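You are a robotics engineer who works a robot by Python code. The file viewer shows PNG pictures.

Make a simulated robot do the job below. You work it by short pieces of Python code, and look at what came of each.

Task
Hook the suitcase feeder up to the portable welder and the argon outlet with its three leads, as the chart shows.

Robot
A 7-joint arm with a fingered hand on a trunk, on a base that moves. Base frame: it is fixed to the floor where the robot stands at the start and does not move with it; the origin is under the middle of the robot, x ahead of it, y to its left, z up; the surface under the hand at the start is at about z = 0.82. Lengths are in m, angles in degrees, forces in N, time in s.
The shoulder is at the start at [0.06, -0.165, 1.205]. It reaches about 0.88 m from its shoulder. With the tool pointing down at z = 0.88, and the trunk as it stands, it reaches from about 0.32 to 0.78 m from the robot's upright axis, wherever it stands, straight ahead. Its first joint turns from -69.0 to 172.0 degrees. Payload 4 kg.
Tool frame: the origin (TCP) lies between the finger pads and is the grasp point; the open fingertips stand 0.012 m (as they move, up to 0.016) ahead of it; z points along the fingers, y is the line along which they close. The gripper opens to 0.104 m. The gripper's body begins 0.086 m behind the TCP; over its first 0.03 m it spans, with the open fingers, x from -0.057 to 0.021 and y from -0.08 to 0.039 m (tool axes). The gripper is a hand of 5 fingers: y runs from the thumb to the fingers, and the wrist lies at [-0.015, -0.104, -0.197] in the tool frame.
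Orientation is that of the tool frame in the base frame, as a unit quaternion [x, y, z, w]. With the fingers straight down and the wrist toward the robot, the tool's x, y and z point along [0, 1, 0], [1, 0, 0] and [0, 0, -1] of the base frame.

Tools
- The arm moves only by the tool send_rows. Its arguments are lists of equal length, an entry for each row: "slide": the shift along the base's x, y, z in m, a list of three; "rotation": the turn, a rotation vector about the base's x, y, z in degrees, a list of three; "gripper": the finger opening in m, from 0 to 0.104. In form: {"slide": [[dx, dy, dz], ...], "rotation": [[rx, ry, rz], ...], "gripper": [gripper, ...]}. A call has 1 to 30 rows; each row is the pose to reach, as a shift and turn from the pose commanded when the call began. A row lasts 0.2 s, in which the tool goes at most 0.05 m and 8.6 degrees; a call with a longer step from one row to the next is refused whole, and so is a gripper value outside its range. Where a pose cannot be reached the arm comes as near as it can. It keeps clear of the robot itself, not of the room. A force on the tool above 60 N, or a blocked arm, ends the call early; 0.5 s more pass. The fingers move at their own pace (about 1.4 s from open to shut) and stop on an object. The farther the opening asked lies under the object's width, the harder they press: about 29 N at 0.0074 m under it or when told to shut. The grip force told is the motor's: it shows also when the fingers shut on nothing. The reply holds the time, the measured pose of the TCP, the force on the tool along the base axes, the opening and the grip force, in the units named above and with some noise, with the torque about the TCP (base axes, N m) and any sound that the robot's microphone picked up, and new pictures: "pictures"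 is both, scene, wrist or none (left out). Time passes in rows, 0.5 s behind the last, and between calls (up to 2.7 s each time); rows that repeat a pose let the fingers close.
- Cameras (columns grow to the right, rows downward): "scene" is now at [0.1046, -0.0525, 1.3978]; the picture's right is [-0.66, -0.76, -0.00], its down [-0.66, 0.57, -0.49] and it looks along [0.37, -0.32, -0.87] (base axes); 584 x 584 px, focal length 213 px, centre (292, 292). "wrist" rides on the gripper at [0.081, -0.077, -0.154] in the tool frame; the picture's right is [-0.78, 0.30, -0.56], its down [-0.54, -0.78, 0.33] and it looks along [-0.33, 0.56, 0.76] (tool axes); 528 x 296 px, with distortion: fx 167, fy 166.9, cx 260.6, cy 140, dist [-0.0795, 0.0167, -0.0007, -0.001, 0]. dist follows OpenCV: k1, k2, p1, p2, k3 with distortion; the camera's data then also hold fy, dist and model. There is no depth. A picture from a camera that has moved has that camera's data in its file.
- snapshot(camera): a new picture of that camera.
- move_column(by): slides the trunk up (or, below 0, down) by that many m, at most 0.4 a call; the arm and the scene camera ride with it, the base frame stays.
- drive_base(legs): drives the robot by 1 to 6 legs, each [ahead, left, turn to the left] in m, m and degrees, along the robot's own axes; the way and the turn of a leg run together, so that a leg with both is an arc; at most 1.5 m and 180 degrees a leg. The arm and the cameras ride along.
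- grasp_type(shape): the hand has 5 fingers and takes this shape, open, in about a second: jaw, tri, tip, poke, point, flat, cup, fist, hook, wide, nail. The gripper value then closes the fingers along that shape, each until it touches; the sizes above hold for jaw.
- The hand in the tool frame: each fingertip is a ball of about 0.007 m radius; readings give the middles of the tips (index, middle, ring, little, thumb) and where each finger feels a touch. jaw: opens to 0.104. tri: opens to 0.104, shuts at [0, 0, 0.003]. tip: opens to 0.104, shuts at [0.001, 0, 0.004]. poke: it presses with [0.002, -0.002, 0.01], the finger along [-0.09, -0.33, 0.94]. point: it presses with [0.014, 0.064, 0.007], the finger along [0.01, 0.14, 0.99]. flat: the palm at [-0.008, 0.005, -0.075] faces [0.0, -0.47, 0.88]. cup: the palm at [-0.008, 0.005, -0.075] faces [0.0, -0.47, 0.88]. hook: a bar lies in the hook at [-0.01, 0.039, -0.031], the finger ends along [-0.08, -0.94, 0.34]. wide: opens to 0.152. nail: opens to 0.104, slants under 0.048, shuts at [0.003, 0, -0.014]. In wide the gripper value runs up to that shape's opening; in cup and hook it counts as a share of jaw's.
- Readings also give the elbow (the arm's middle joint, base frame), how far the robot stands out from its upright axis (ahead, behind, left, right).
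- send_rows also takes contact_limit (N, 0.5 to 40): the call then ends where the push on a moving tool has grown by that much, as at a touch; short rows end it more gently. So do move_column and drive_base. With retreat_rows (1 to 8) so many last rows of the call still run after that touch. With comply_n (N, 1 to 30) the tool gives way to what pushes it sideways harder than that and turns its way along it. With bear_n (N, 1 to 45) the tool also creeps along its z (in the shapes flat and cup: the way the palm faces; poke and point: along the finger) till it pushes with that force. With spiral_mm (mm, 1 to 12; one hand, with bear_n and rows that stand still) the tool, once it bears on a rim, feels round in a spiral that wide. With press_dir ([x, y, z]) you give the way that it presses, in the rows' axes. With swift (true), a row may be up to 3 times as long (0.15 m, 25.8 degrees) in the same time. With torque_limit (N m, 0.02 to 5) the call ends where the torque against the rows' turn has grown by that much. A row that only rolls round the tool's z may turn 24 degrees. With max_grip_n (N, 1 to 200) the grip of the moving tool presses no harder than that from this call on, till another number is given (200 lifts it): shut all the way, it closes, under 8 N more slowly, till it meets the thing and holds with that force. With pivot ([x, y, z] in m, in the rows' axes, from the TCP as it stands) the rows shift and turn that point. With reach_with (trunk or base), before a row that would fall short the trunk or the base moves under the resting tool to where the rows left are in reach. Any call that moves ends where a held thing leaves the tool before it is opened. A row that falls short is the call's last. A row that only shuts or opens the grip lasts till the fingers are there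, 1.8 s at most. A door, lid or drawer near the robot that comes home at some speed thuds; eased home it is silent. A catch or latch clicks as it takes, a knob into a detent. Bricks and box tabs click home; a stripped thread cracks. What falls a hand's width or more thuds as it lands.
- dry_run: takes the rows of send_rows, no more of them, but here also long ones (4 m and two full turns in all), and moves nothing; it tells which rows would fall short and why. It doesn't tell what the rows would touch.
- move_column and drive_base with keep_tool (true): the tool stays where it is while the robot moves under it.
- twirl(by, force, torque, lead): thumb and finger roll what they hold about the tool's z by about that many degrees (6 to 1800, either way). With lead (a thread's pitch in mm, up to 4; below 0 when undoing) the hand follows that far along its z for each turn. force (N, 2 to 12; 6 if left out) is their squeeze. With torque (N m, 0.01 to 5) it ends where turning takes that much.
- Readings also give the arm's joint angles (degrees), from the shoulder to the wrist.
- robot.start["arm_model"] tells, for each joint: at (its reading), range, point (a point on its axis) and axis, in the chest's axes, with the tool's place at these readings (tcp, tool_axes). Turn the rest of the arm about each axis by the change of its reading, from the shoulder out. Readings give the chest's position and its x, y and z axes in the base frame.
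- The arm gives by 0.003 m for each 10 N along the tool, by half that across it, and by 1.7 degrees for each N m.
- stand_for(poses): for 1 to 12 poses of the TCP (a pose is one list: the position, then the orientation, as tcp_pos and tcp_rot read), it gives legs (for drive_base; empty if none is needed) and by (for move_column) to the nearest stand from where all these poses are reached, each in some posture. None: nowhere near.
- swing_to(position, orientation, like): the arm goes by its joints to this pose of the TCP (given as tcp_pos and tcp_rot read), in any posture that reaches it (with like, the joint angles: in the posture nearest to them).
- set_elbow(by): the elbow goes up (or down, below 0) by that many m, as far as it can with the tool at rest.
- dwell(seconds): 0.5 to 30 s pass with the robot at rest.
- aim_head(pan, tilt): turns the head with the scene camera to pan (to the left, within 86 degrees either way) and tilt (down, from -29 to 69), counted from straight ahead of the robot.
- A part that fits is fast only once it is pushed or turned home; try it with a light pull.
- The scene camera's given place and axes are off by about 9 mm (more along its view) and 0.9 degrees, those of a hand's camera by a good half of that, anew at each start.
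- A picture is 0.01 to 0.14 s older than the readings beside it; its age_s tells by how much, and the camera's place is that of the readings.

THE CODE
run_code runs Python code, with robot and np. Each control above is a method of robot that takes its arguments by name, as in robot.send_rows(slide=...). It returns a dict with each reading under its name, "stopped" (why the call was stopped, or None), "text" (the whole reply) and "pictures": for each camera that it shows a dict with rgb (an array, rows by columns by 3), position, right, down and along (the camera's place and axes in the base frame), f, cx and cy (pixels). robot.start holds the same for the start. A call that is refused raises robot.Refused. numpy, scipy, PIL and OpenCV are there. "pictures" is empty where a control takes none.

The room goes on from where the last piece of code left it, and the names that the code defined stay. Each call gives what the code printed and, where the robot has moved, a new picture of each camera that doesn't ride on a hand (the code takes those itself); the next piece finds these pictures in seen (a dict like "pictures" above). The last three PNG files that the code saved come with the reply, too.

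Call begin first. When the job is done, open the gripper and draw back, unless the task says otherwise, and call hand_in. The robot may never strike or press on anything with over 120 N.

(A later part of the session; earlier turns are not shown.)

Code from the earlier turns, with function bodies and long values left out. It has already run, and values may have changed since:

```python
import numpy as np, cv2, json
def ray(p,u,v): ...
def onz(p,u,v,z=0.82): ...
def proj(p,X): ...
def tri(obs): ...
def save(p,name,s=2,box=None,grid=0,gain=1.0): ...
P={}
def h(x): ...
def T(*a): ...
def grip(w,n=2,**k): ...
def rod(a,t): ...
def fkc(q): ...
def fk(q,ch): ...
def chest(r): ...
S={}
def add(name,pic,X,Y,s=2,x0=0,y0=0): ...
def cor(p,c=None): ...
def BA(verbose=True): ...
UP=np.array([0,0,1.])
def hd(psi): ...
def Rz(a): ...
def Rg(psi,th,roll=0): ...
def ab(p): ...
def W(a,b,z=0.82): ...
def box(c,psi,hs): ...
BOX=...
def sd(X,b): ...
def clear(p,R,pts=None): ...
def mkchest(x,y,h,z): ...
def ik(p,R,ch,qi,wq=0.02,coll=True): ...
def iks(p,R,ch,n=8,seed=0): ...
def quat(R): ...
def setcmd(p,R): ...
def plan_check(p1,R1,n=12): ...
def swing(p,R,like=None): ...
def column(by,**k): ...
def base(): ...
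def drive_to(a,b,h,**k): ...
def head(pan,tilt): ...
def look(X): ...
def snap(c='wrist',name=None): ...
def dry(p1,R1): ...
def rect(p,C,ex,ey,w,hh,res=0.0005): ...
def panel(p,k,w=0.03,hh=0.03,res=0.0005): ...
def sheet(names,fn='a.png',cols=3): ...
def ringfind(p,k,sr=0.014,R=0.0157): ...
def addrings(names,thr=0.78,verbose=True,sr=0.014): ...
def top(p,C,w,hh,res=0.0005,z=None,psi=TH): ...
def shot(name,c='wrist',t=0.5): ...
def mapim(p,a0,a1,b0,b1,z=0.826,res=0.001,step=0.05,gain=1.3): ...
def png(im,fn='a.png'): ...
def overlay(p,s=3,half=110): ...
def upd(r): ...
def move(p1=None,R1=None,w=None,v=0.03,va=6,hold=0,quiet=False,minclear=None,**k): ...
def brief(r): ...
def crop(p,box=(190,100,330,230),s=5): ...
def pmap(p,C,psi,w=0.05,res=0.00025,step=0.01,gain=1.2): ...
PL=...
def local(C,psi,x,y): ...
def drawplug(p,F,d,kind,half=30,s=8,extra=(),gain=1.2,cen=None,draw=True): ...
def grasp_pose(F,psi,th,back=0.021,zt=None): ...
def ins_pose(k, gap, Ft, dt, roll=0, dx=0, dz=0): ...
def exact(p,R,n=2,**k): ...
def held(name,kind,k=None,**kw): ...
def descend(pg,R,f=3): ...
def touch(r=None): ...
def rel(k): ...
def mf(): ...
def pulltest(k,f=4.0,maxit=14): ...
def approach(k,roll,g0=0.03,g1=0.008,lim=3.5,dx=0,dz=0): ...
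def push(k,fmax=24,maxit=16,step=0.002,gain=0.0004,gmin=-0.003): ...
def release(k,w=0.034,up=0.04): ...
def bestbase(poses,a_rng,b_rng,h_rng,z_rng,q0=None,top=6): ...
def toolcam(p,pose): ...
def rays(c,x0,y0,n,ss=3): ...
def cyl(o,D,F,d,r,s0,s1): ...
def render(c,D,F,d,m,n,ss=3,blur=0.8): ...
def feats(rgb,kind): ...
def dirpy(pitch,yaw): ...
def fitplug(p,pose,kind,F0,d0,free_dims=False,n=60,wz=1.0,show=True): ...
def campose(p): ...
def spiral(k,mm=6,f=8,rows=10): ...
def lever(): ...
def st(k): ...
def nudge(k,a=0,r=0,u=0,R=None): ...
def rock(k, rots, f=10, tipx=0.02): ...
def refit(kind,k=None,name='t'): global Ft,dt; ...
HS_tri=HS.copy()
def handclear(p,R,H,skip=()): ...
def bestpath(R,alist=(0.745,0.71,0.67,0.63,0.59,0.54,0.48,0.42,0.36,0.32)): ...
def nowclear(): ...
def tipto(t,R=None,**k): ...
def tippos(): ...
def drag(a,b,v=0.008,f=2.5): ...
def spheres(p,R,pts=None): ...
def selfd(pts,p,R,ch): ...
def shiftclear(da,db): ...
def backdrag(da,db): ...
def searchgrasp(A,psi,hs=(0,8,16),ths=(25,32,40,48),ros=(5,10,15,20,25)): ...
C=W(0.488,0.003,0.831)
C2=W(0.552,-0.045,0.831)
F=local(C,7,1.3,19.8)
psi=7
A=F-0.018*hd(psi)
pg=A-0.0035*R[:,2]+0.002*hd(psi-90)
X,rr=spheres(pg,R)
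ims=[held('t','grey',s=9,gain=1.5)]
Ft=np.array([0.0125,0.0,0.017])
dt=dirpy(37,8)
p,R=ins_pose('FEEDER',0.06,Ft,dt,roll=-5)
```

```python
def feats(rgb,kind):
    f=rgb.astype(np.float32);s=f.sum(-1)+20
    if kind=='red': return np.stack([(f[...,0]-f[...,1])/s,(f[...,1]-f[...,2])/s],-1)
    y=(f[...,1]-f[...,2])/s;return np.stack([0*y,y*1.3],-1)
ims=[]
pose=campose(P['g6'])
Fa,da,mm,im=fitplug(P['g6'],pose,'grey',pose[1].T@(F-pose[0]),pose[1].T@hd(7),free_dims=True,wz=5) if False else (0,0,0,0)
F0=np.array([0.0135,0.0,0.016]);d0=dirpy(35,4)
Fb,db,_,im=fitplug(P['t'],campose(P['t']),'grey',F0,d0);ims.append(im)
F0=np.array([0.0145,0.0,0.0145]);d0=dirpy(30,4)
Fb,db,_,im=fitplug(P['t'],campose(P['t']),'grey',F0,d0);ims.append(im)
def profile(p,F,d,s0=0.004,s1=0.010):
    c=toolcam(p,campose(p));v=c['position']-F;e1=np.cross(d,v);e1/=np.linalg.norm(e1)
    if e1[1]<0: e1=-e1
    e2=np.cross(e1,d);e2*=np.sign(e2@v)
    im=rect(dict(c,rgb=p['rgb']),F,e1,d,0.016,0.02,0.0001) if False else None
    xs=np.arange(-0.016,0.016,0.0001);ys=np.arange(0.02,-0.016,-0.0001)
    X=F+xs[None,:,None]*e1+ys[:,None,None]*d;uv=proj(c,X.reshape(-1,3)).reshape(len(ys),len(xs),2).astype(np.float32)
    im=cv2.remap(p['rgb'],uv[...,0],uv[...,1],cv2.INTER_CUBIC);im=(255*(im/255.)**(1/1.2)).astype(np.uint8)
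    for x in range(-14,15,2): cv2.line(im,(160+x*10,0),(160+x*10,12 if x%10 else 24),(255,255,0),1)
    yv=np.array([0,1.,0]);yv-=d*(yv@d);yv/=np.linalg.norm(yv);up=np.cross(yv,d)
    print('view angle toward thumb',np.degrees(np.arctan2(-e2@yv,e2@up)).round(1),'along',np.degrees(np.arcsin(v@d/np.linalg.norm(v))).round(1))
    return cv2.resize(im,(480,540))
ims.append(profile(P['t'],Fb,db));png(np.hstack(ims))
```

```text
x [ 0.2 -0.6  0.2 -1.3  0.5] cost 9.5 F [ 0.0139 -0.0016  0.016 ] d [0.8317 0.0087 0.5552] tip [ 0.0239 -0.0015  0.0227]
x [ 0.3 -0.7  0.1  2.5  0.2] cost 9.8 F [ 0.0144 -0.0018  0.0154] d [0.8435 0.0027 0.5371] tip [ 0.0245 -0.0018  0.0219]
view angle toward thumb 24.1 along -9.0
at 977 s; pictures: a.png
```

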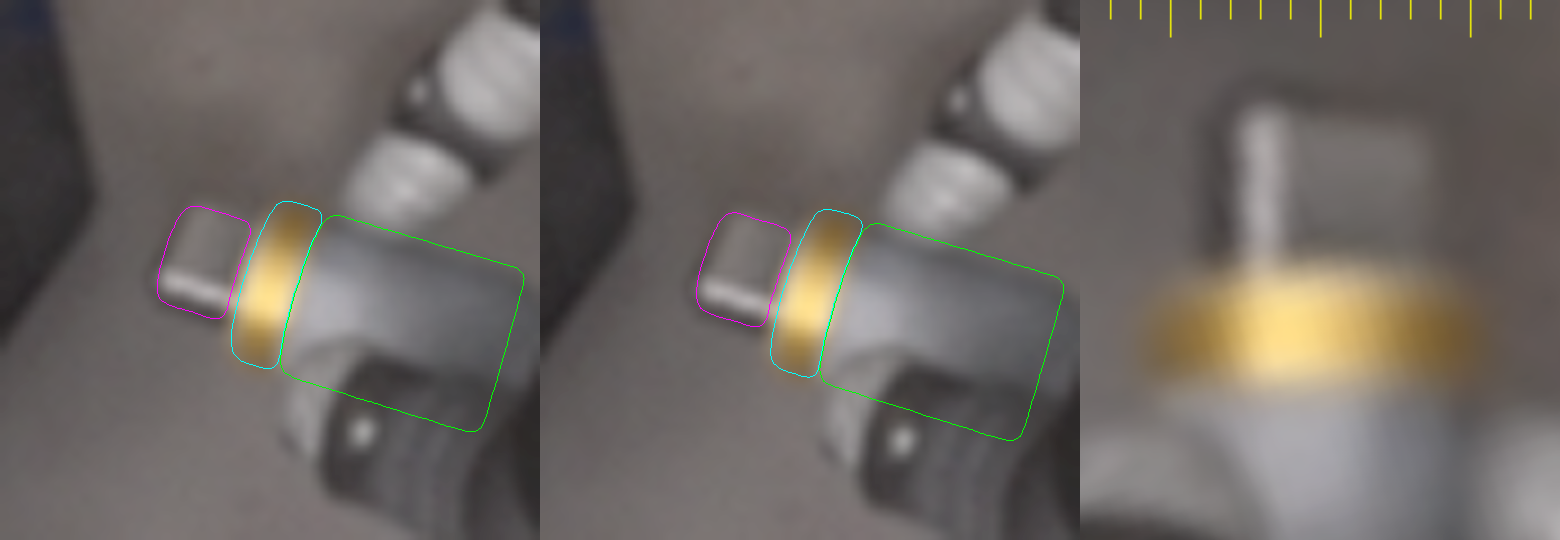

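```python
k='FEEDER';ROLL=-10
F0=np.array([0.0142,-0.001,0.0157]);d0=dirpy(33,0);Ft=np.array([0.0142,-0.0017,0.0157]);dt=dirpy(33,0.3)
p,R=ins_pose(k,0.03,Ft,dt,ROLL);move(p,R,v=0.008,va=3,contact_limit=5,quiet=True)
ims=[refit('grey',k)]
p,R=ins_pose(k,0.02,Ft,dt,ROLL);exact(p,R,v=0.003)
ims.append(refit('grey',k));ims.append(profile(P['t'],Ft,dt));png(np.hstack(ims));png(held('t','grey',k,half=40,s=10),'b.png')
```

```text
t 978.0 abz [0.2543 0.0666 0.9012] F [0.1, -0.2, -0.3] w 0.0103 20.2 q [13, 16, -37, 88, -31, -70, 122] | stopped in row 2: the held thing left the tool; the commanded pose is now the measured one
x [-0.5  0.  -0.  -2.6 -0.1] cost 2.3 F [ 0.0142 -0.001   0.0148] d [ 0.8625 -0.0014  0.5061] tip [ 0.0245 -0.001   0.0209]
gap 50.4 right -2.6 up 1.3 yaw 7.3 pitch 5.0 | Fn 0.2 Fr -0.4 Fu 0.5 (array([213.871 , 152.6645]), 0.9501665830612183, np.float64(0.00010648547858000193), np.float64(-0.0004886643299832974))
x [-0.3 -0.  -0.  -1.8  0. ] cost 5.1 F [ 0.0142 -0.001   0.0151] d [0.8551 0.0001 0.5185] tip [ 0.0245 -0.001   0.0213]
gap 21.6 right 0.9 up -0.4 yaw -0.1 pitch -1.1 | Fn -0.4 Fr -0.9 Fu 1.5 None
view angle toward thumb 24.2 along -7.7
at 983 s; pictures: scene, a.png, b.png
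```

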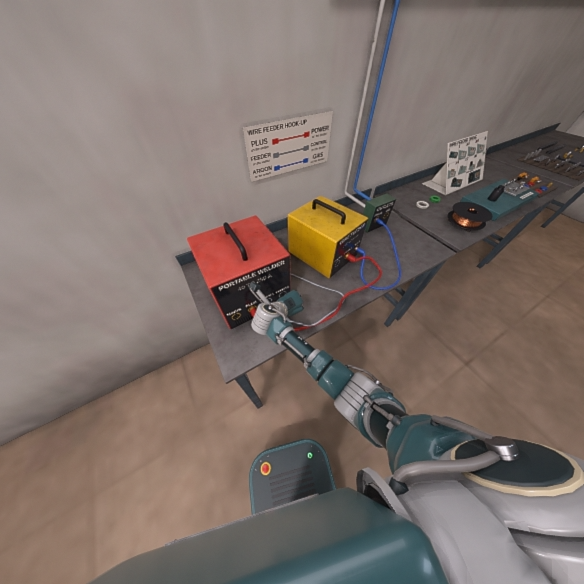

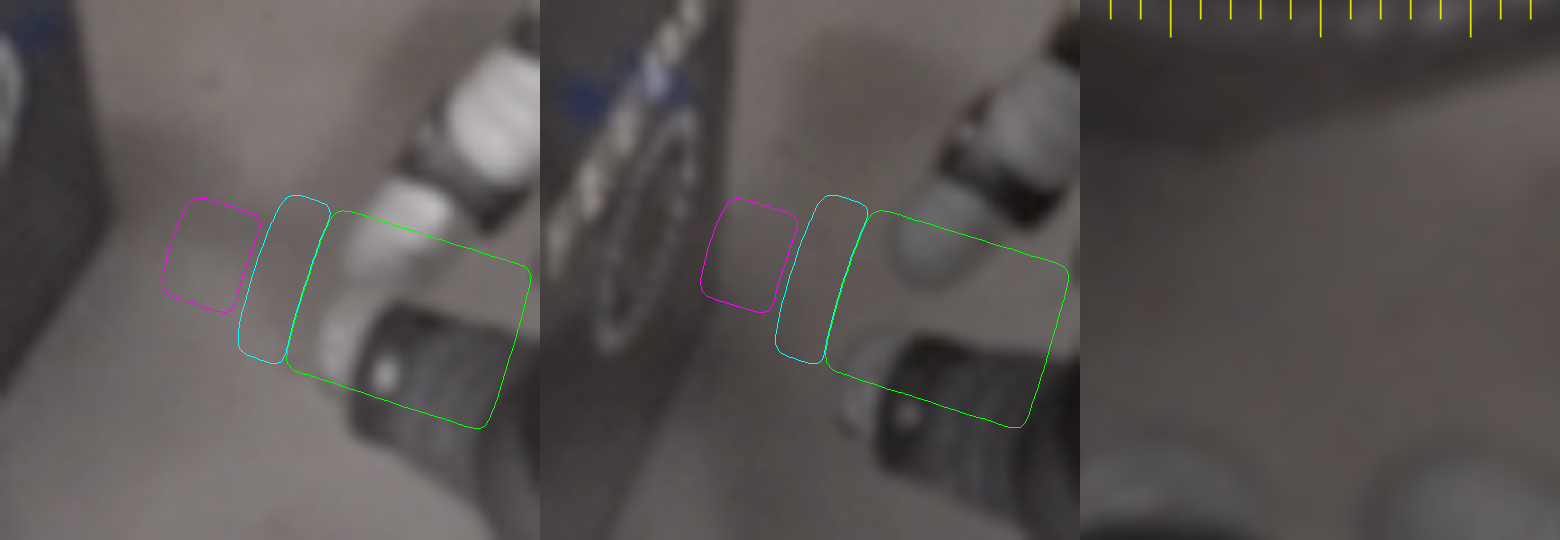

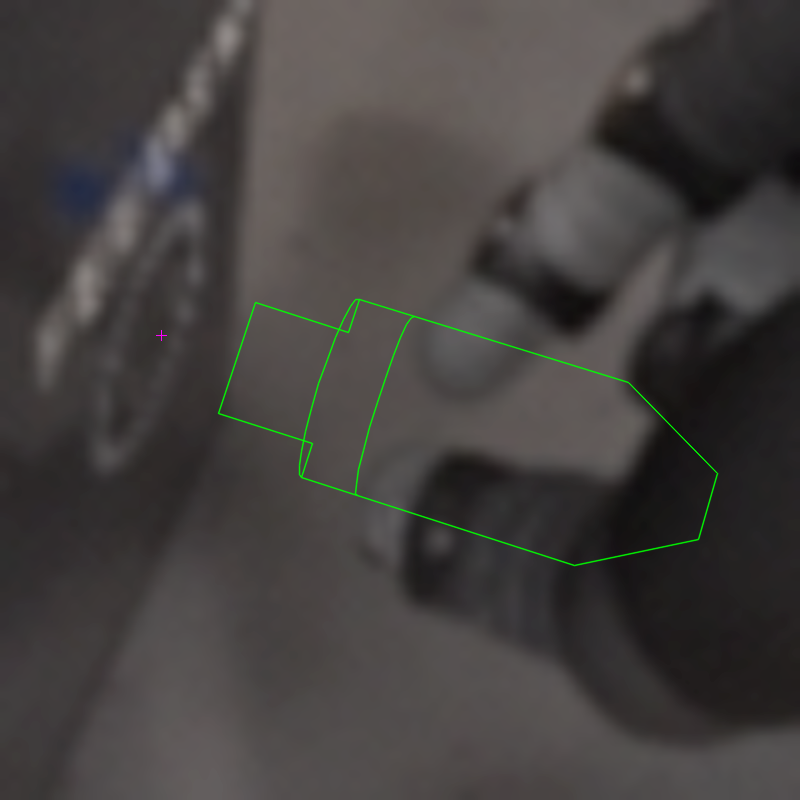

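```python
_move=move
def move(*a,**k):
    r=_move(*a,**k)
    if r['stopped'] and 'left the tool' in r['stopped']: raise RuntimeError('dropped')
    return r
move(W(0.22,0.02,0.93),Rg(10,30),w=0.04,minclear=0.004,quiet=True)
r=upd(robot.grasp_type(shape='tri'));move(w=0.04,hold=1,quiet=True)
shot('t');P['t2']=look(W(0.3,0))
png(np.hstack([mapim(P[n],0.12,0.62,-0.3,0.25,z=0.829,res=0.0007) for n in ['t','t2']]));sheet(['t'],'b.png',1)
```

```text
at 988 s; pictures: scene, a.png, b.png
```

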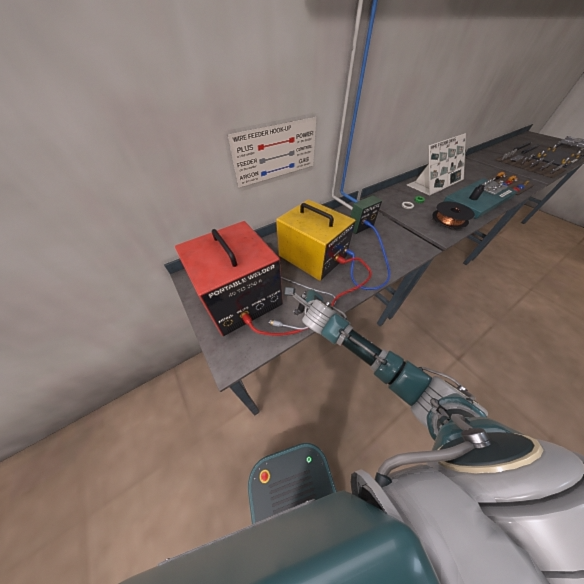

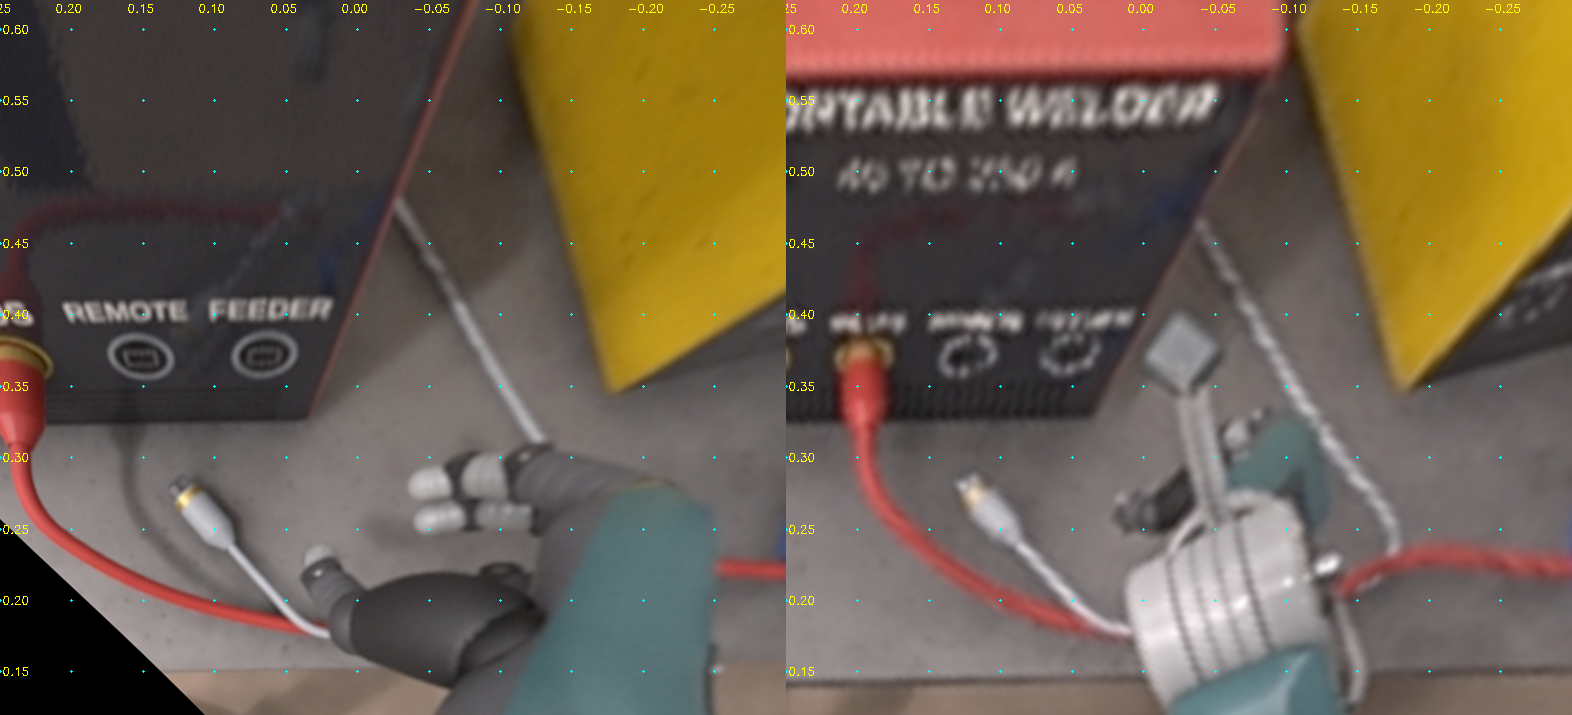

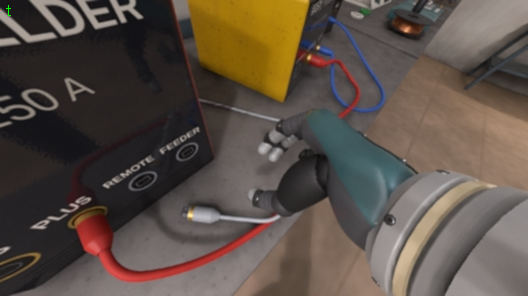

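```python
print(ab(S['p']), S['q'])
print(list(P.keys())[-10:])
```

```text
[0.2228 0.0202 0.9306] [ 11.2  34.2 -31.9  99.8  -0.8 -58.7  97. ]
['d0', 'sd0', 'r0', 'k0', 'r1', 'r2', 't3', 'r3', 'g5', 'g6']
at 988 s; pictures: none, as the robot has not moved
```

```python
print(PL)
shot('g7');save(P['g7'],'a.png',s=2)
```

```text
{'blue': {'r': 0.009, 'L': 0.033, 'Lc': 0.047, 'rc': 0.0045, 'pin': 0.021, 'rp': 0.003}, 'red': {'r': np.float64(0.012336330840654988), 'L': 0.033, 'Lc': 0.045, 'rc': 0.006, 'pin': 0.022, 'rp': np.float64(0.005455942820409605), 'face': np.float64(0.0008494949602248837), 'bw': np.float64(0.007496861455418865)}, 'grey': {'r': 0.0112, 'L': 0.034, 'Lc': 0.047, 'rc': 0.004, 'pin': 0.012, 'rp': 0.007, 'face': 0.001, 'bw': 0.0068}}
at 989 s; pictures: scene, a.png
```

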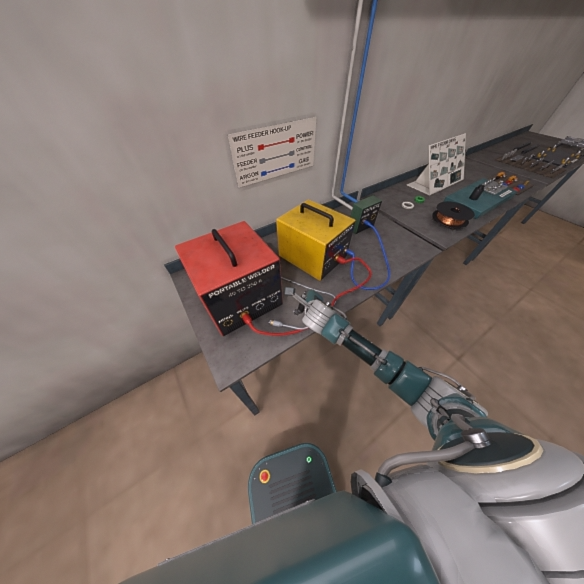

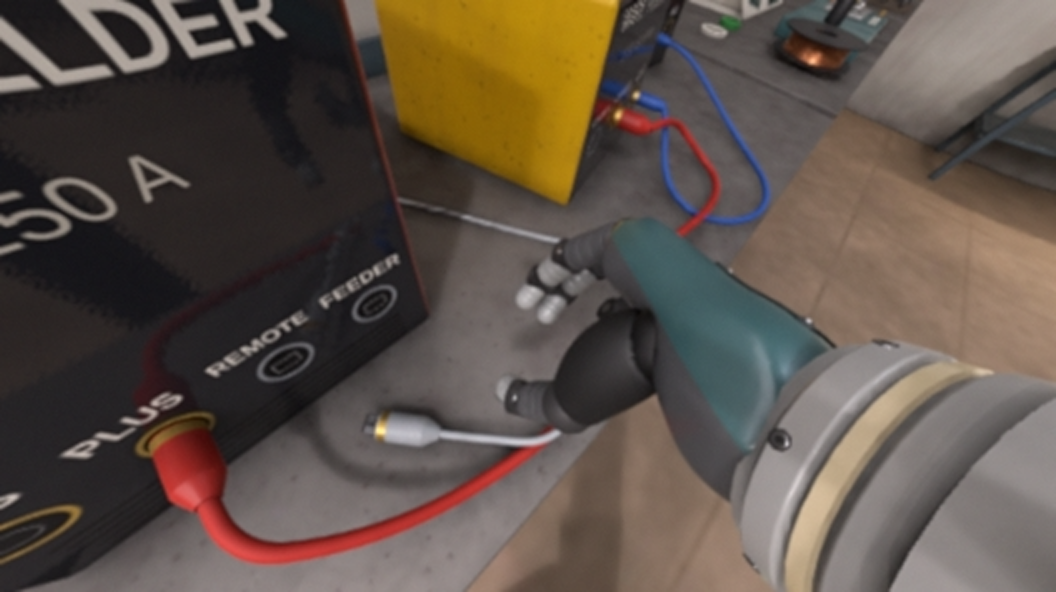

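```python
HS=HS_tri
Fg=W(0.277,0.122,0.8312);psi=20
R=Rg(psi,32,-5);A=Fg-0.021*hd(psi);pg=A-R[:,2]*((0.8362-A[2])/-R[2,2])
ph=pg+0.05*UP
print(plan_check(ph,R))
move(ph,R,v=0.015,contact_limit=8);print(nowclear())
shot('g8');png(np.hstack([pmap(P['g8'],Fg,psi,w=0.05,res=0.0002),pmap(P['g7'],Fg,psi,w=0.05,res=0.0002)]))
save(P['g8'],'b.png',s=2)
```

```text
((0.049, 'welder', 10, np.float64(1.0)), np.float64(0.0), array([ 13.,  25., -39.,  90., -13., -47.,  97.]))
t 993.6 abz [0.2569 0.1092 0.8859] F [-0.3, 0.0, 0.1] w 0.04 0.1 q [13, 25, -39, 90, -12, -48, 97] | 
('hand', (0.05, 'welder'), 'arm', (0.186, 'table'), 'elbow', array([-0.2139,  0.0362,  1.0818]))
at 994 s; pictures: scene, a.png, b.png
```

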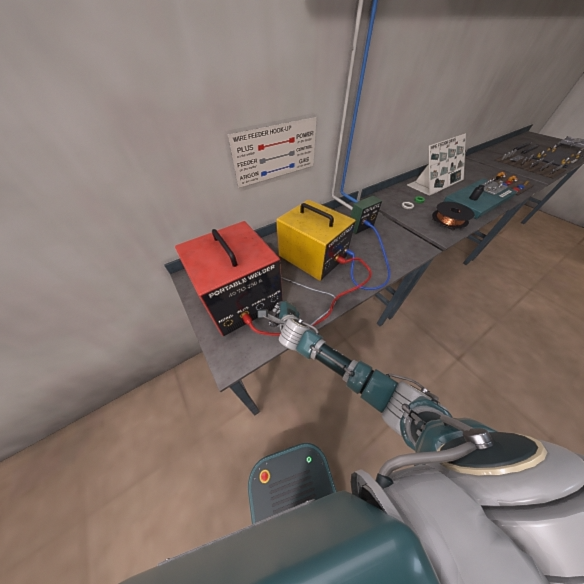

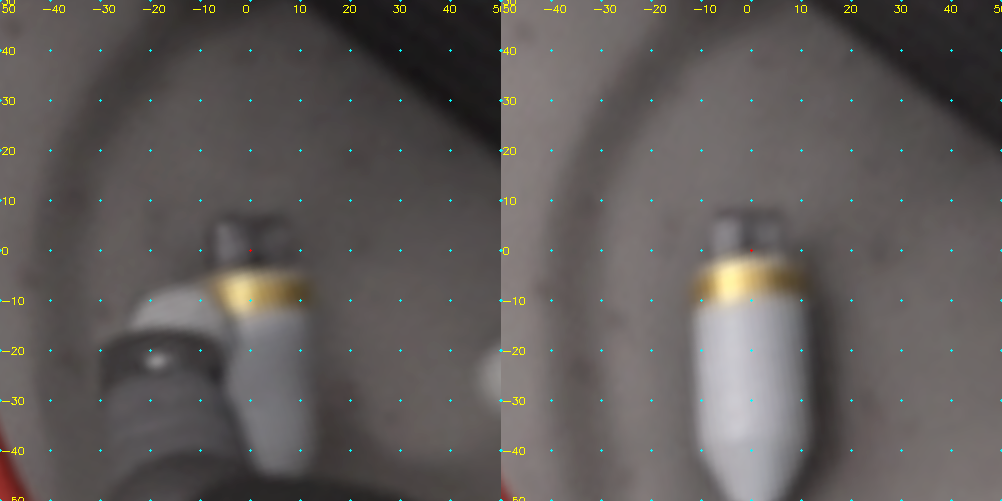

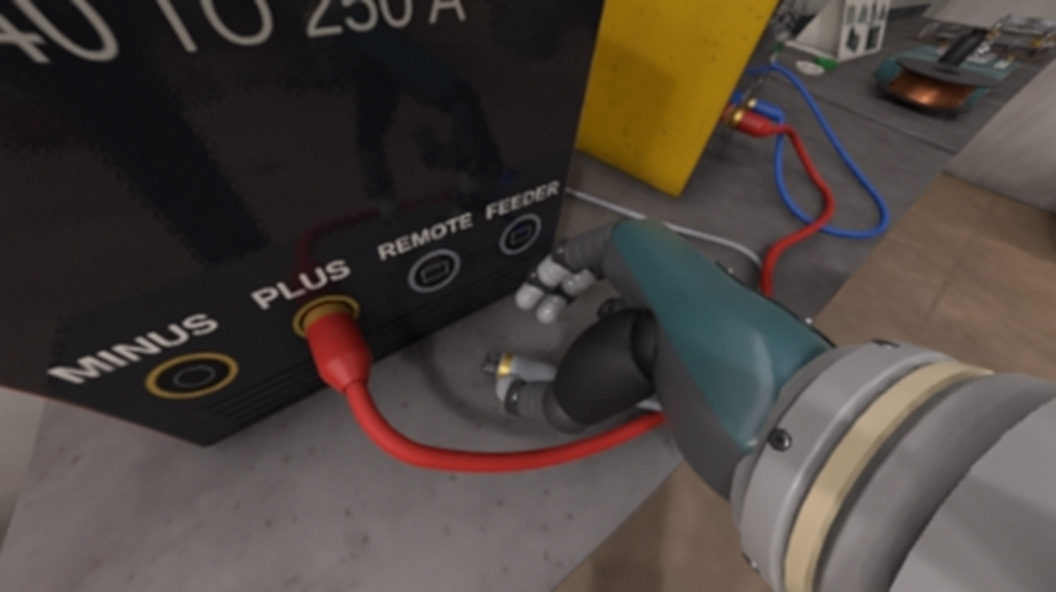

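```python
Fg=local(W(0.277,0.122,0.8312),20,0.5,-3.5)
def wprof(p,F,d,s=1):
    c=cor(p);v=c['position']-F;e1=np.cross(d,v);e1/=np.linalg.norm(e1)
    rt=np.cross(d,UP);rt/=np.linalg.norm(rt)
    e2=np.cross(e1,d)
    xs=np.arange(-0.016,0.016,0.0001);ys=np.arange(0.02,-0.016,-0.0001)
    X=F+xs[None,:,None]*e1+ys[:,None,None]*d;uv=proj(c,X.reshape(-1,3)).reshape(len(ys),len(xs),2).astype(np.float32)
    im=cv2.remap(p['rgb'],uv[...,0],uv[...,1],cv2.INTER_CUBIC);im=(255*(im/255.)**(1/1.2)).astype(np.uint8)
    for x in range(-14,15,2): cv2.line(im,(160+x*10,0),(160+x*10,12 if x%10 else 24),(255,255,0),1)
    va=np.degrees(np.arctan2(-e2@rt,e2@UP));al=np.degrees(np.arcsin(v@d/np.linalg.norm(v)))
    cv2.putText(im,'va %.0f al %.0f d %.0f'%(va,al,np.linalg.norm(v)*1e3),(5,45),0,0.5,(0,255,0),1)
    return im
psi=20
views=[]
for nm,ro,xo,yo,z,th in [('v1',-5,35,-55,0.868,32),('v2',-5,75,-55,0.868,32),('v3',-5,110,-55,0.868,32),('v4',-25,30,-55,0.88,32),('v5',-40,25,-55,0.89,32)]:
    R=Rg(psi,th,ro);p=local(Fg,psi,xo,yo);p[2]=z
    print(nm,ab(p),clear(p,R),plan_check(p,R)[1:])
    views.append((nm,p,R))
```

```text
v1 [0.2539 0.0576 0.868 ] (0.054, 'welder', 10) (np.float64(0.0), array([ 13.,  29., -38.,  85.,  -9., -40.,  97.]))
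v2 [0.2791 0.0265 0.868 ] (0.045, 'welder', 10) (np.float64(0.0), array([ 19.,  29., -39.,  78.,  -4., -36.,  94.]))
v3 [ 0.3011 -0.0007  0.868 ] (0.053, 'welder', 11) (np.float64(0.0), array([ 23.,  29., -40.,  71.,   1., -32.,  91.]))
v4 [0.2507 0.0615 0.88  ] (0.057, 'table', 11) (np.float64(0.0), array([  5.,  23., -33.,  85., -49., -36., 113.]))
v5 [0.2476 0.0654 0.89  ] (0.057, 'table', 11) (np.float64(0.0), array([  5.,  22., -38.,  80., -79., -41., 134.]))
at 994 s; pictures: none, as the robot has not moved
```

```python
ims=[]
for nm,p,R in views:
    move(p,R,v=0.015,contact_limit=6,quiet=True);shot(nm);ims.append(wprof(P[nm],Fg,hd(20)))
ims.append(wprof(P['g7'],Fg,hd(20)))
png(np.vstack([np.hstack(ims[:3]),np.hstack(ims[3:])]))
sheet([v[0] for v in views],'b.png');print(nowclear())
```

```text
('hand', (0.058, 'table'), 'arm', (0.142, 'table'), 'elbow', array([-0.2599,  0.0926,  1.0552]))
at 1008 s; pictures: scene, a.png, b.png
```

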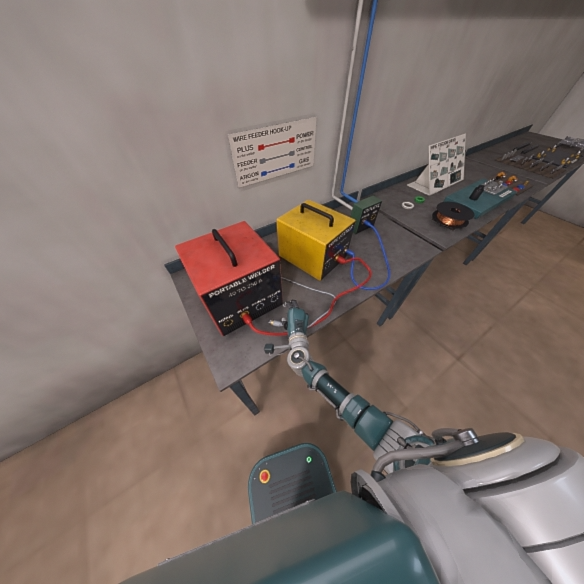

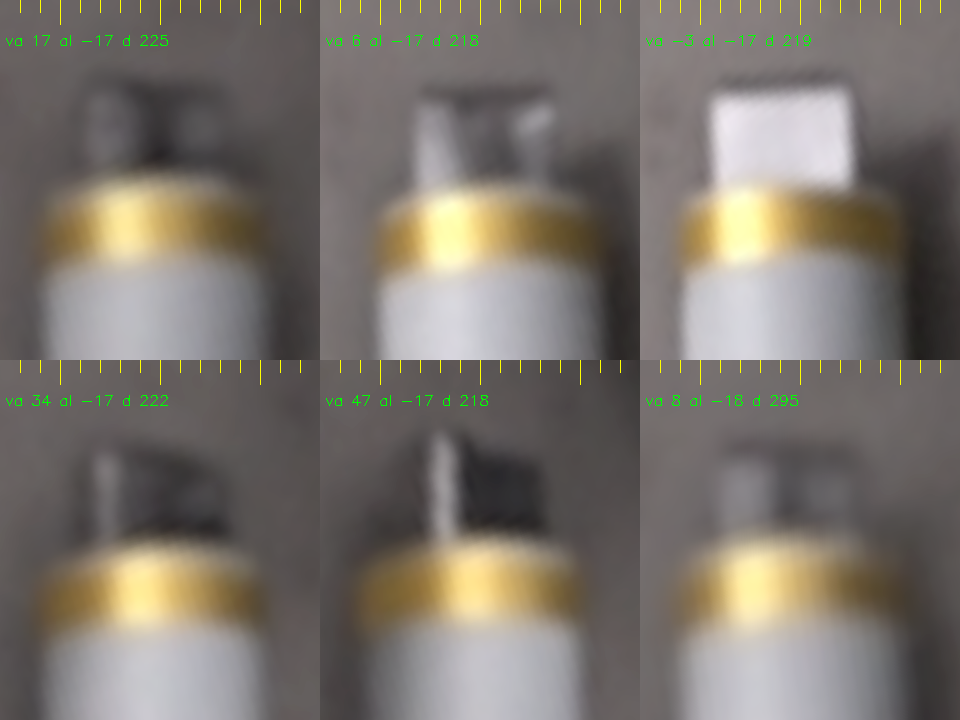

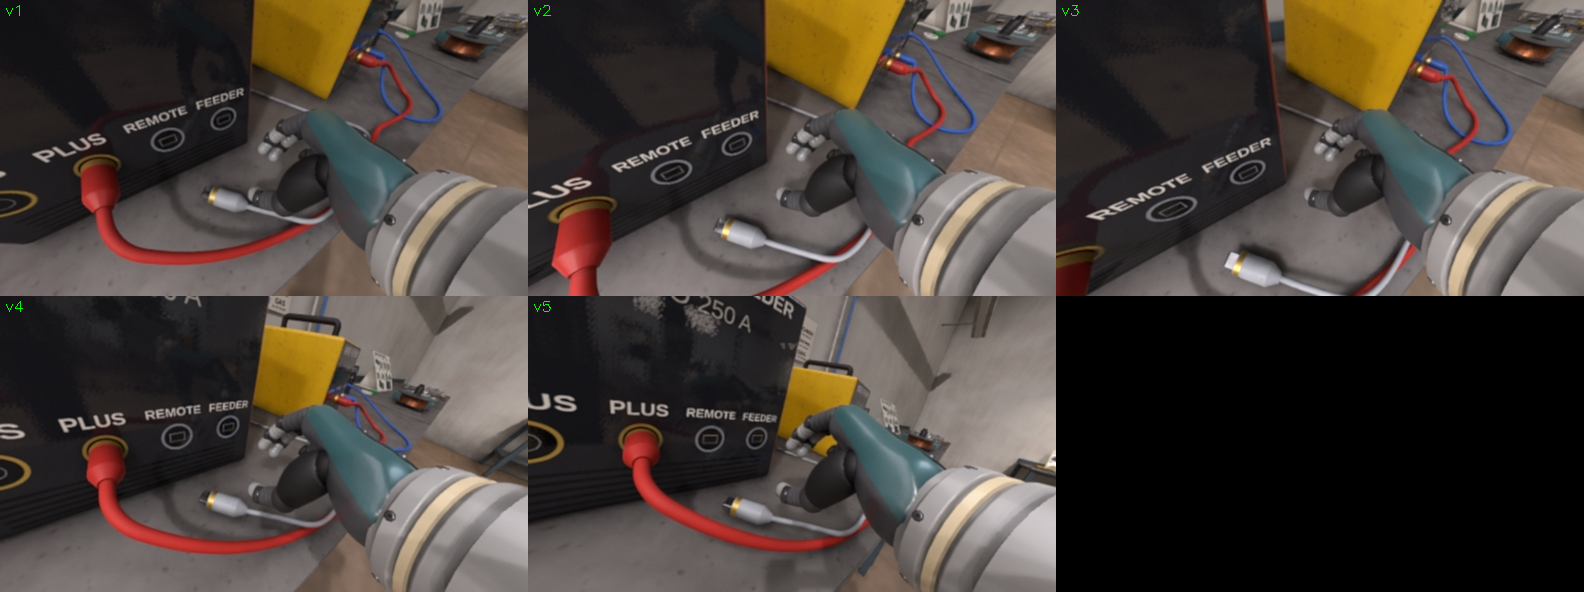

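```python
psi=20
for th in (24,26,28,30,32):
    R=Rg(psi,th,-5);A=Fg-0.0205*hd(psi);pg=A-R[:,2]*((0.8362-A[2])/-R[2,2])
    Ft_=R.T@(Fg-pg);dt_=R.T@hd(psi)
    for ro in (-10,0,15):
        p,Ri=ins_pose('FEEDER',0.0,Ft_,dt_,ro)
        print(th,ro,clear(p,Ri),plan_check(p,Ri)[1:])
```

```text
24 -10 (-0.008, 'welder', 0) (np.float64(0.0), array([ 22.,  -3., -23.,  69., -45., -75., 109.]))
24 0 (-0.008, 'welder', 0) (np.float64(0.0), array([ 21.,  -3., -18.,  72., -35., -74., 103.]))
24 15 (-0.002, 'welder', 0) (np.float64(0.0), array([ 22.,  -2., -10.,  75., -19., -75.,  96.]))
26 -10 (-0.001, 'welder', 0) (np.float64(0.0), array([ 20.,  -3., -23.,  70., -46., -73., 110.]))
26 0 (-0.001, 'welder', 0) (np.float64(0.0), array([ 20.,  -3., -17.,  73., -36., -72., 104.]))
26 15 (0.003, 'welder', 0) (np.float64(0.0), array([ 21.,  -2., -10.,  76., -19., -73.,  97.]))
28 -10 (0.005, 'welder', 0) (np.float64(0.0), array([ 19.,  -3., -22.,  71., -47., -71., 111.]))
28 0 (0.005, 'welder', 0) (np.float64(0.0), array([ 19.,  -3., -17.,  74., -37., -70., 105.]))
28 15 (0.009, 'welder', 0) (np.float64(0.0), array([ 20.,  -1., -11.,  77., -20., -71.,  99.]))
30 -10 (0.012, 'welder', 0) (np.float64(0.0), array([ 18.,  -3., -22.,  71., -48., -69., 113.]))
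30 0 (0.012, 'welder', 0) (np.float64(0.0), array([ 18.,  -3., -16.,  75., -38., -68., 107.]))
30 15 (0.015, 'welder', 0) (np.float64(0.0), array([ 19.,  -1., -11.,  78., -20., -70., 100.]))
32 -10 (0.019, 'welder', 0) (np.float64(0.0), array([ 17.,  -3., -21.,  72., -50., -67., 114.]))
32 0 (0.019, 'welder', 0) (np.float64(0.0), array([ 17.,  -3., -16.,  76., -39., -66., 108.]))
32 15 (0.021, 'welder', 0) (np.float64(0.0), array([ 18.,  -1., -11.,  79., -20., -68., 102.]))
at 1008 s; pictures: none, as the robot has not moved
```

```python
print([j['range'] for j in robot.start['arm_model']['joints']] if 'joints' in robot.start['arm_model'] else robot.start['arm_model'])
psi=20;R=Rg(psi,31,-5);A=Fg-0.0205*hd(psi);pg=A-R[:,2]*((0.8362-A[2])/-R[2,2])
move(S['p']+0.01*UP,R,v=0.015,contact_limit=6,quiet=True)
move(pg+0.05*UP,R,v=0.015,contact_limit=6,quiet=True)
move(pg+0.025*UP,R,w=0.042,v=0.01,contact_limit=5)
shot('h1');a=pmap(P['h1'],Fg,psi,w=0.05,res=0.0002)
descend(pg,R);shot('h2');print(touch(),S['p']-pg)
png(np.hstack([a,pmap(P['h2'],Fg,psi,w=0.05,res=0.0002)]));save(P['h2'],'b.png',s=2)
```

```text
{'at': [61.66, 119.56, -7.03, 118.44, 123.02, -93.81, 21.11], 'range': [[-66.0, 170.0], [-23.0, 147.0], [-147.0, 147.0], [2.0, 144.0], [-164.0, 164.0], [-115.0, 115.0], [-172.0, 172.0]], 'point': [[0.0601, -0.0906, 0.0002], [0.0601, -0.1606, 0.0005], [0.0158, -0.2492, 0.0247], [-0.0762, -0.4572, 0.0977], [-0.0064, -0.4358, 0.1722], [0.1467, -0.3567, 0.3052], [0.1798, -0.357, 0.2612]], 'axis': [[0.0, -1.0, 0.0037], [-0.4748, -0.0032, -0.8801], [-0.4342, -0.869, 0.2374], [-0.7017, 0.4915, 0.5158], [0.7035, 0.3634, 0.6108], [0.2878, -0.9314, 0.2227], [0.6017, -0.005, -0.7987]], 'slides': [False, False, False, False, False, False, False], 'tcp': [0.2511, -0.343, 0.1078], 'tool_axes':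 [[-0.0001, 1.0, -0.0064], [1.0, 0.0001, -0.0002], [-0.0002, -0.0064, -1.0]]}
t 1013.1 abz [0.2558 0.1048 0.861 ] F [0.1, 0.8, -0.3] w 0.0415 0.1 q [10, 19, -33, 85, -15, -44, 91] | 
['touch: [-, -, -, -, [-0.0065, -0.0305, 0.012]]'] [ 0.0008  0.0003 -0.0005]
at 1017 s; pictures: scene, a.png, b.png
```

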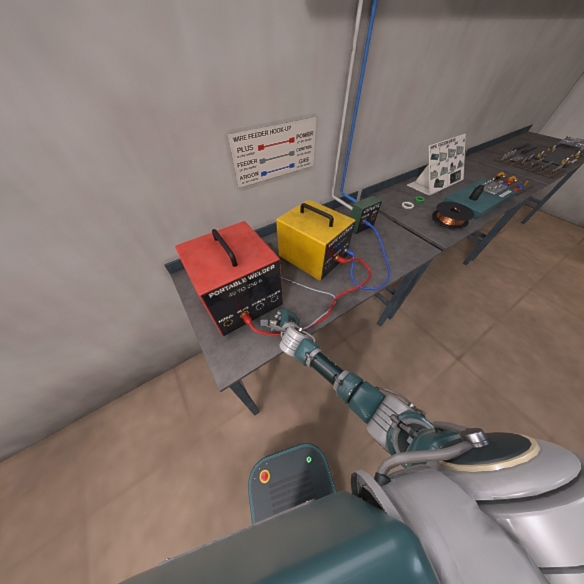

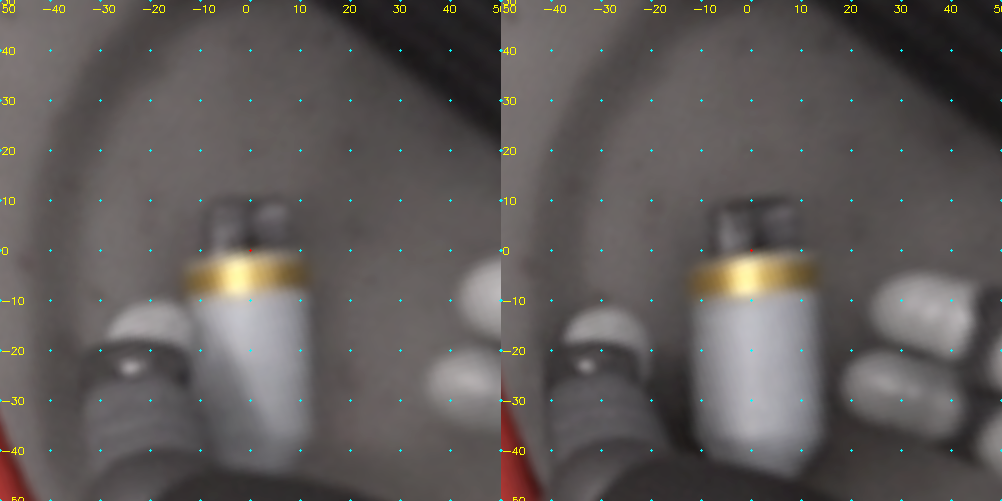

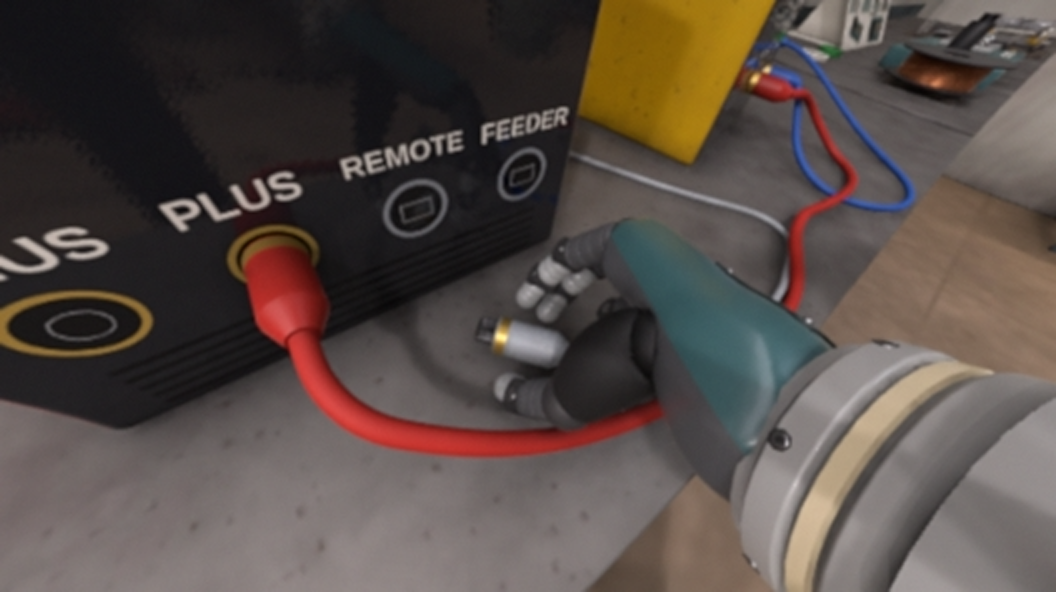

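```python
pre=wprof(P['h2'],Fg,hd(20))
move(w=0.026,hold=2,max_grip_n=20);print(touch())
move(w=0.008,hold=4,max_grip_n=20);print(touch())
shot('h3');post=wprof(P['h3'],Fg,hd(20))
Ft=S['R'].T@(Fg-S['p']);dt=S['R'].T@hd(psi);F0=Ft.copy();d0=dt.copy();print(Ft,dt)
move(S['p']+0.012*UP,v=0.003,hold=2);print(touch())
shot('h4',t=1.5);print(S['r']['width'],touch())
png(np.hstack([pre,post,wprof(P['h4'],S['p']+S['R']@Ft,S['R']@dt)]));png(np.hstack([crop(P['h3']),crop(P['h4'])]),'b.png')
```

```text
t 1018.7 abz [0.2568 0.1058 0.8352] F [0.5, -0.4, 3.4] w 0.0216 1.1 q [10, 18, -33, 80, -19, -39, 94] | mean force: [-0.33, 0.1, 1.88] ; touch: [-, [-0.0122, 0.0134, 0.0097], -, -, [0.0004, -0.0101, 0.0039]]
['touch: [-, [-0.0122, 0.0134, 0.0097], -, -, [0.0004, -0.0101, 0.0039]]']
t 1020.1 abz [0.257  0.1059 0.8356] F [-0.6, 0.1, 2.4] w 0.018 19.9 q [10, 18, -33, 80, -19, -39, 94] | mean force: [0.18, -0.74, 2.98] ; touch: [[0.0066, 0.0107, 0.0046], [-0.0098, 0.0122, 0.0039], -, -, [-0.0002, -0.0096, 0.0025]]
['touch: [[0.0066, 0.0107, 0.0046], [-0.0098, 0.0122, 0.0039], -, -, [-0.0002, -0.0096, 0.0025]]']
[ 0.0167 -0.      0.0153] [ 0.8559 -0.0069  0.517 ]
t 1021.9 abz [0.2569 0.1053 0.8445] F [-0.1, 0.1, -0.7] w 0.0183 14.4 q [10, 18, -33, 82, -18, -41, 93] | mean force: [-0.45, 0.06, -0.32] ; touch: [[0.0072, 0.0108, 0.0046], [-0.0083, 0.0108, 0.0035], -, -, [-0.0001, -0.0095, 0.0038]]
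['touch: [[0.0072, 0.0108, 0.0046], [-0.0083, 0.0108, 0.0035], -, -, [-0.0001, -0.0095, 0.0038]]']
0.0183 ['touch: [[0.0068, 0.011, 0.0052], [-0.0089, 0.0112, 0.0032], -, -, [-0.0008, -0.0101, 0.0031]]']
at 1023 s; pictures: scene, a.png, b.png
```

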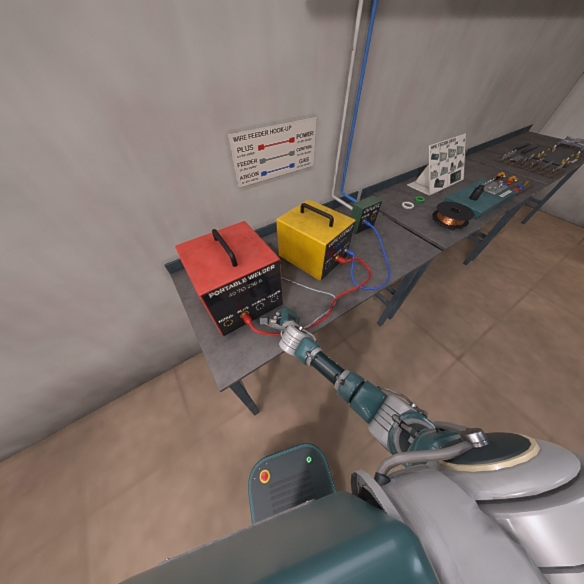

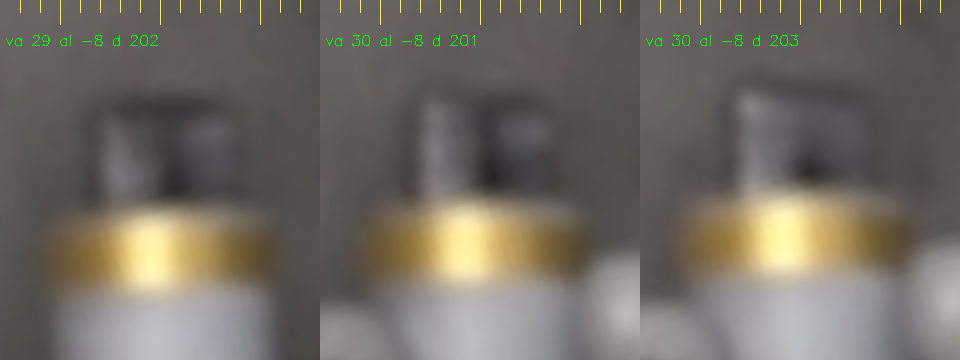

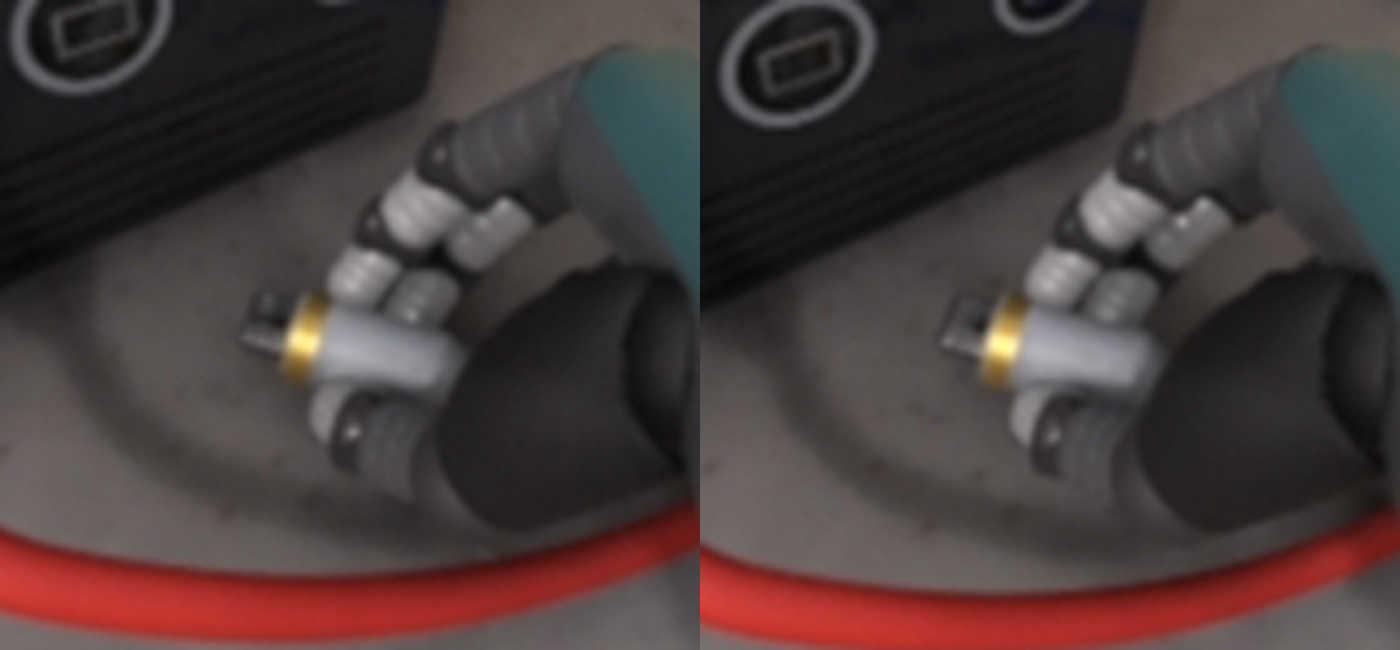

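```python
im1=refit('grey',name='h5');print(S['r']['width'],S['r'].get('grip_force'),touch())
upd(robot.dwell(seconds=4))
im2=refit('grey',name='h6');print(S['r']['text'])
png(np.hstack([im1,im2,profile(P['h6'],Ft,dt)]))
```

```text
x [-2.7 -1.   0.3  3.  -1.9] cost 10.4 F [ 0.0139 -0.0015  0.0149] d [ 0.8273 -0.0338  0.5607] tip [ 0.0238 -0.0019  0.0216]
0.0183 None ['touch: [[0.0062, 0.011, 0.0056], [-0.0095, 0.0109, 0.0023], -, -, [0.0004, -0.0095, 0.0026]]']
x [-2.  -1.5  0.   3.  -1.1] cost 10.3 F [ 0.0145 -0.0017  0.015 ] d [ 0.828  -0.0184  0.5604] tip [ 0.0244 -0.0019  0.0217]
time_s: 1028.4
tcp_pos: [0.2773, 0.0159, 0.8444]
tcp_rot: [0.946, 0.177, 0.272, -0.001]
wrist_force: [0.5, 0.2, -0.1]
mean force: [-0.16, 0.23, -0.6]
wrist_torque: [-0.02, 0.0, -0.01]
width: 0.0176
grasp_force: 14.1
shape: tri
fingertips: [[0.0084, 0.0153, 0.004], [-0.0087, 0.0167, 0.0027], [-0.0255, -0.0049, -0.0651], [-0.0366, -0.005, -0.0708], [0.001, -0.0146, 0.003]]
touch: [[0.0069, 0.0115, 0.006], [-0.0073, 0.0114, 0.0025], -, -, [-0.0002, -0.0101, 0.0027]]
joint angles: [9.6, 18.2, -32.8, 82.0, -17.7, -40.7, 92.8]
elbow: [-0.1786, 0.1384, 1.064]
trunk travel left (down, up): [-0.879, 0.031]
robot x, y, heading: [-0.1362, 0.425, -35.3]
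stands out: [0.612, 0.24, 0.24, 0.339]
chest position: [-0.1361, 0.423, 1.3846]
chest axes: [[0.8155, -0.5787, -0.0018], [0.5787, 0.8155, 0.002], [0.0003, -0.0026, 1.0]]
head pan, tilt: [-17.1, 51.6]
view angle toward thumb 24.4 along -9.9
at 1028 s; pictures: scene, a.png
```

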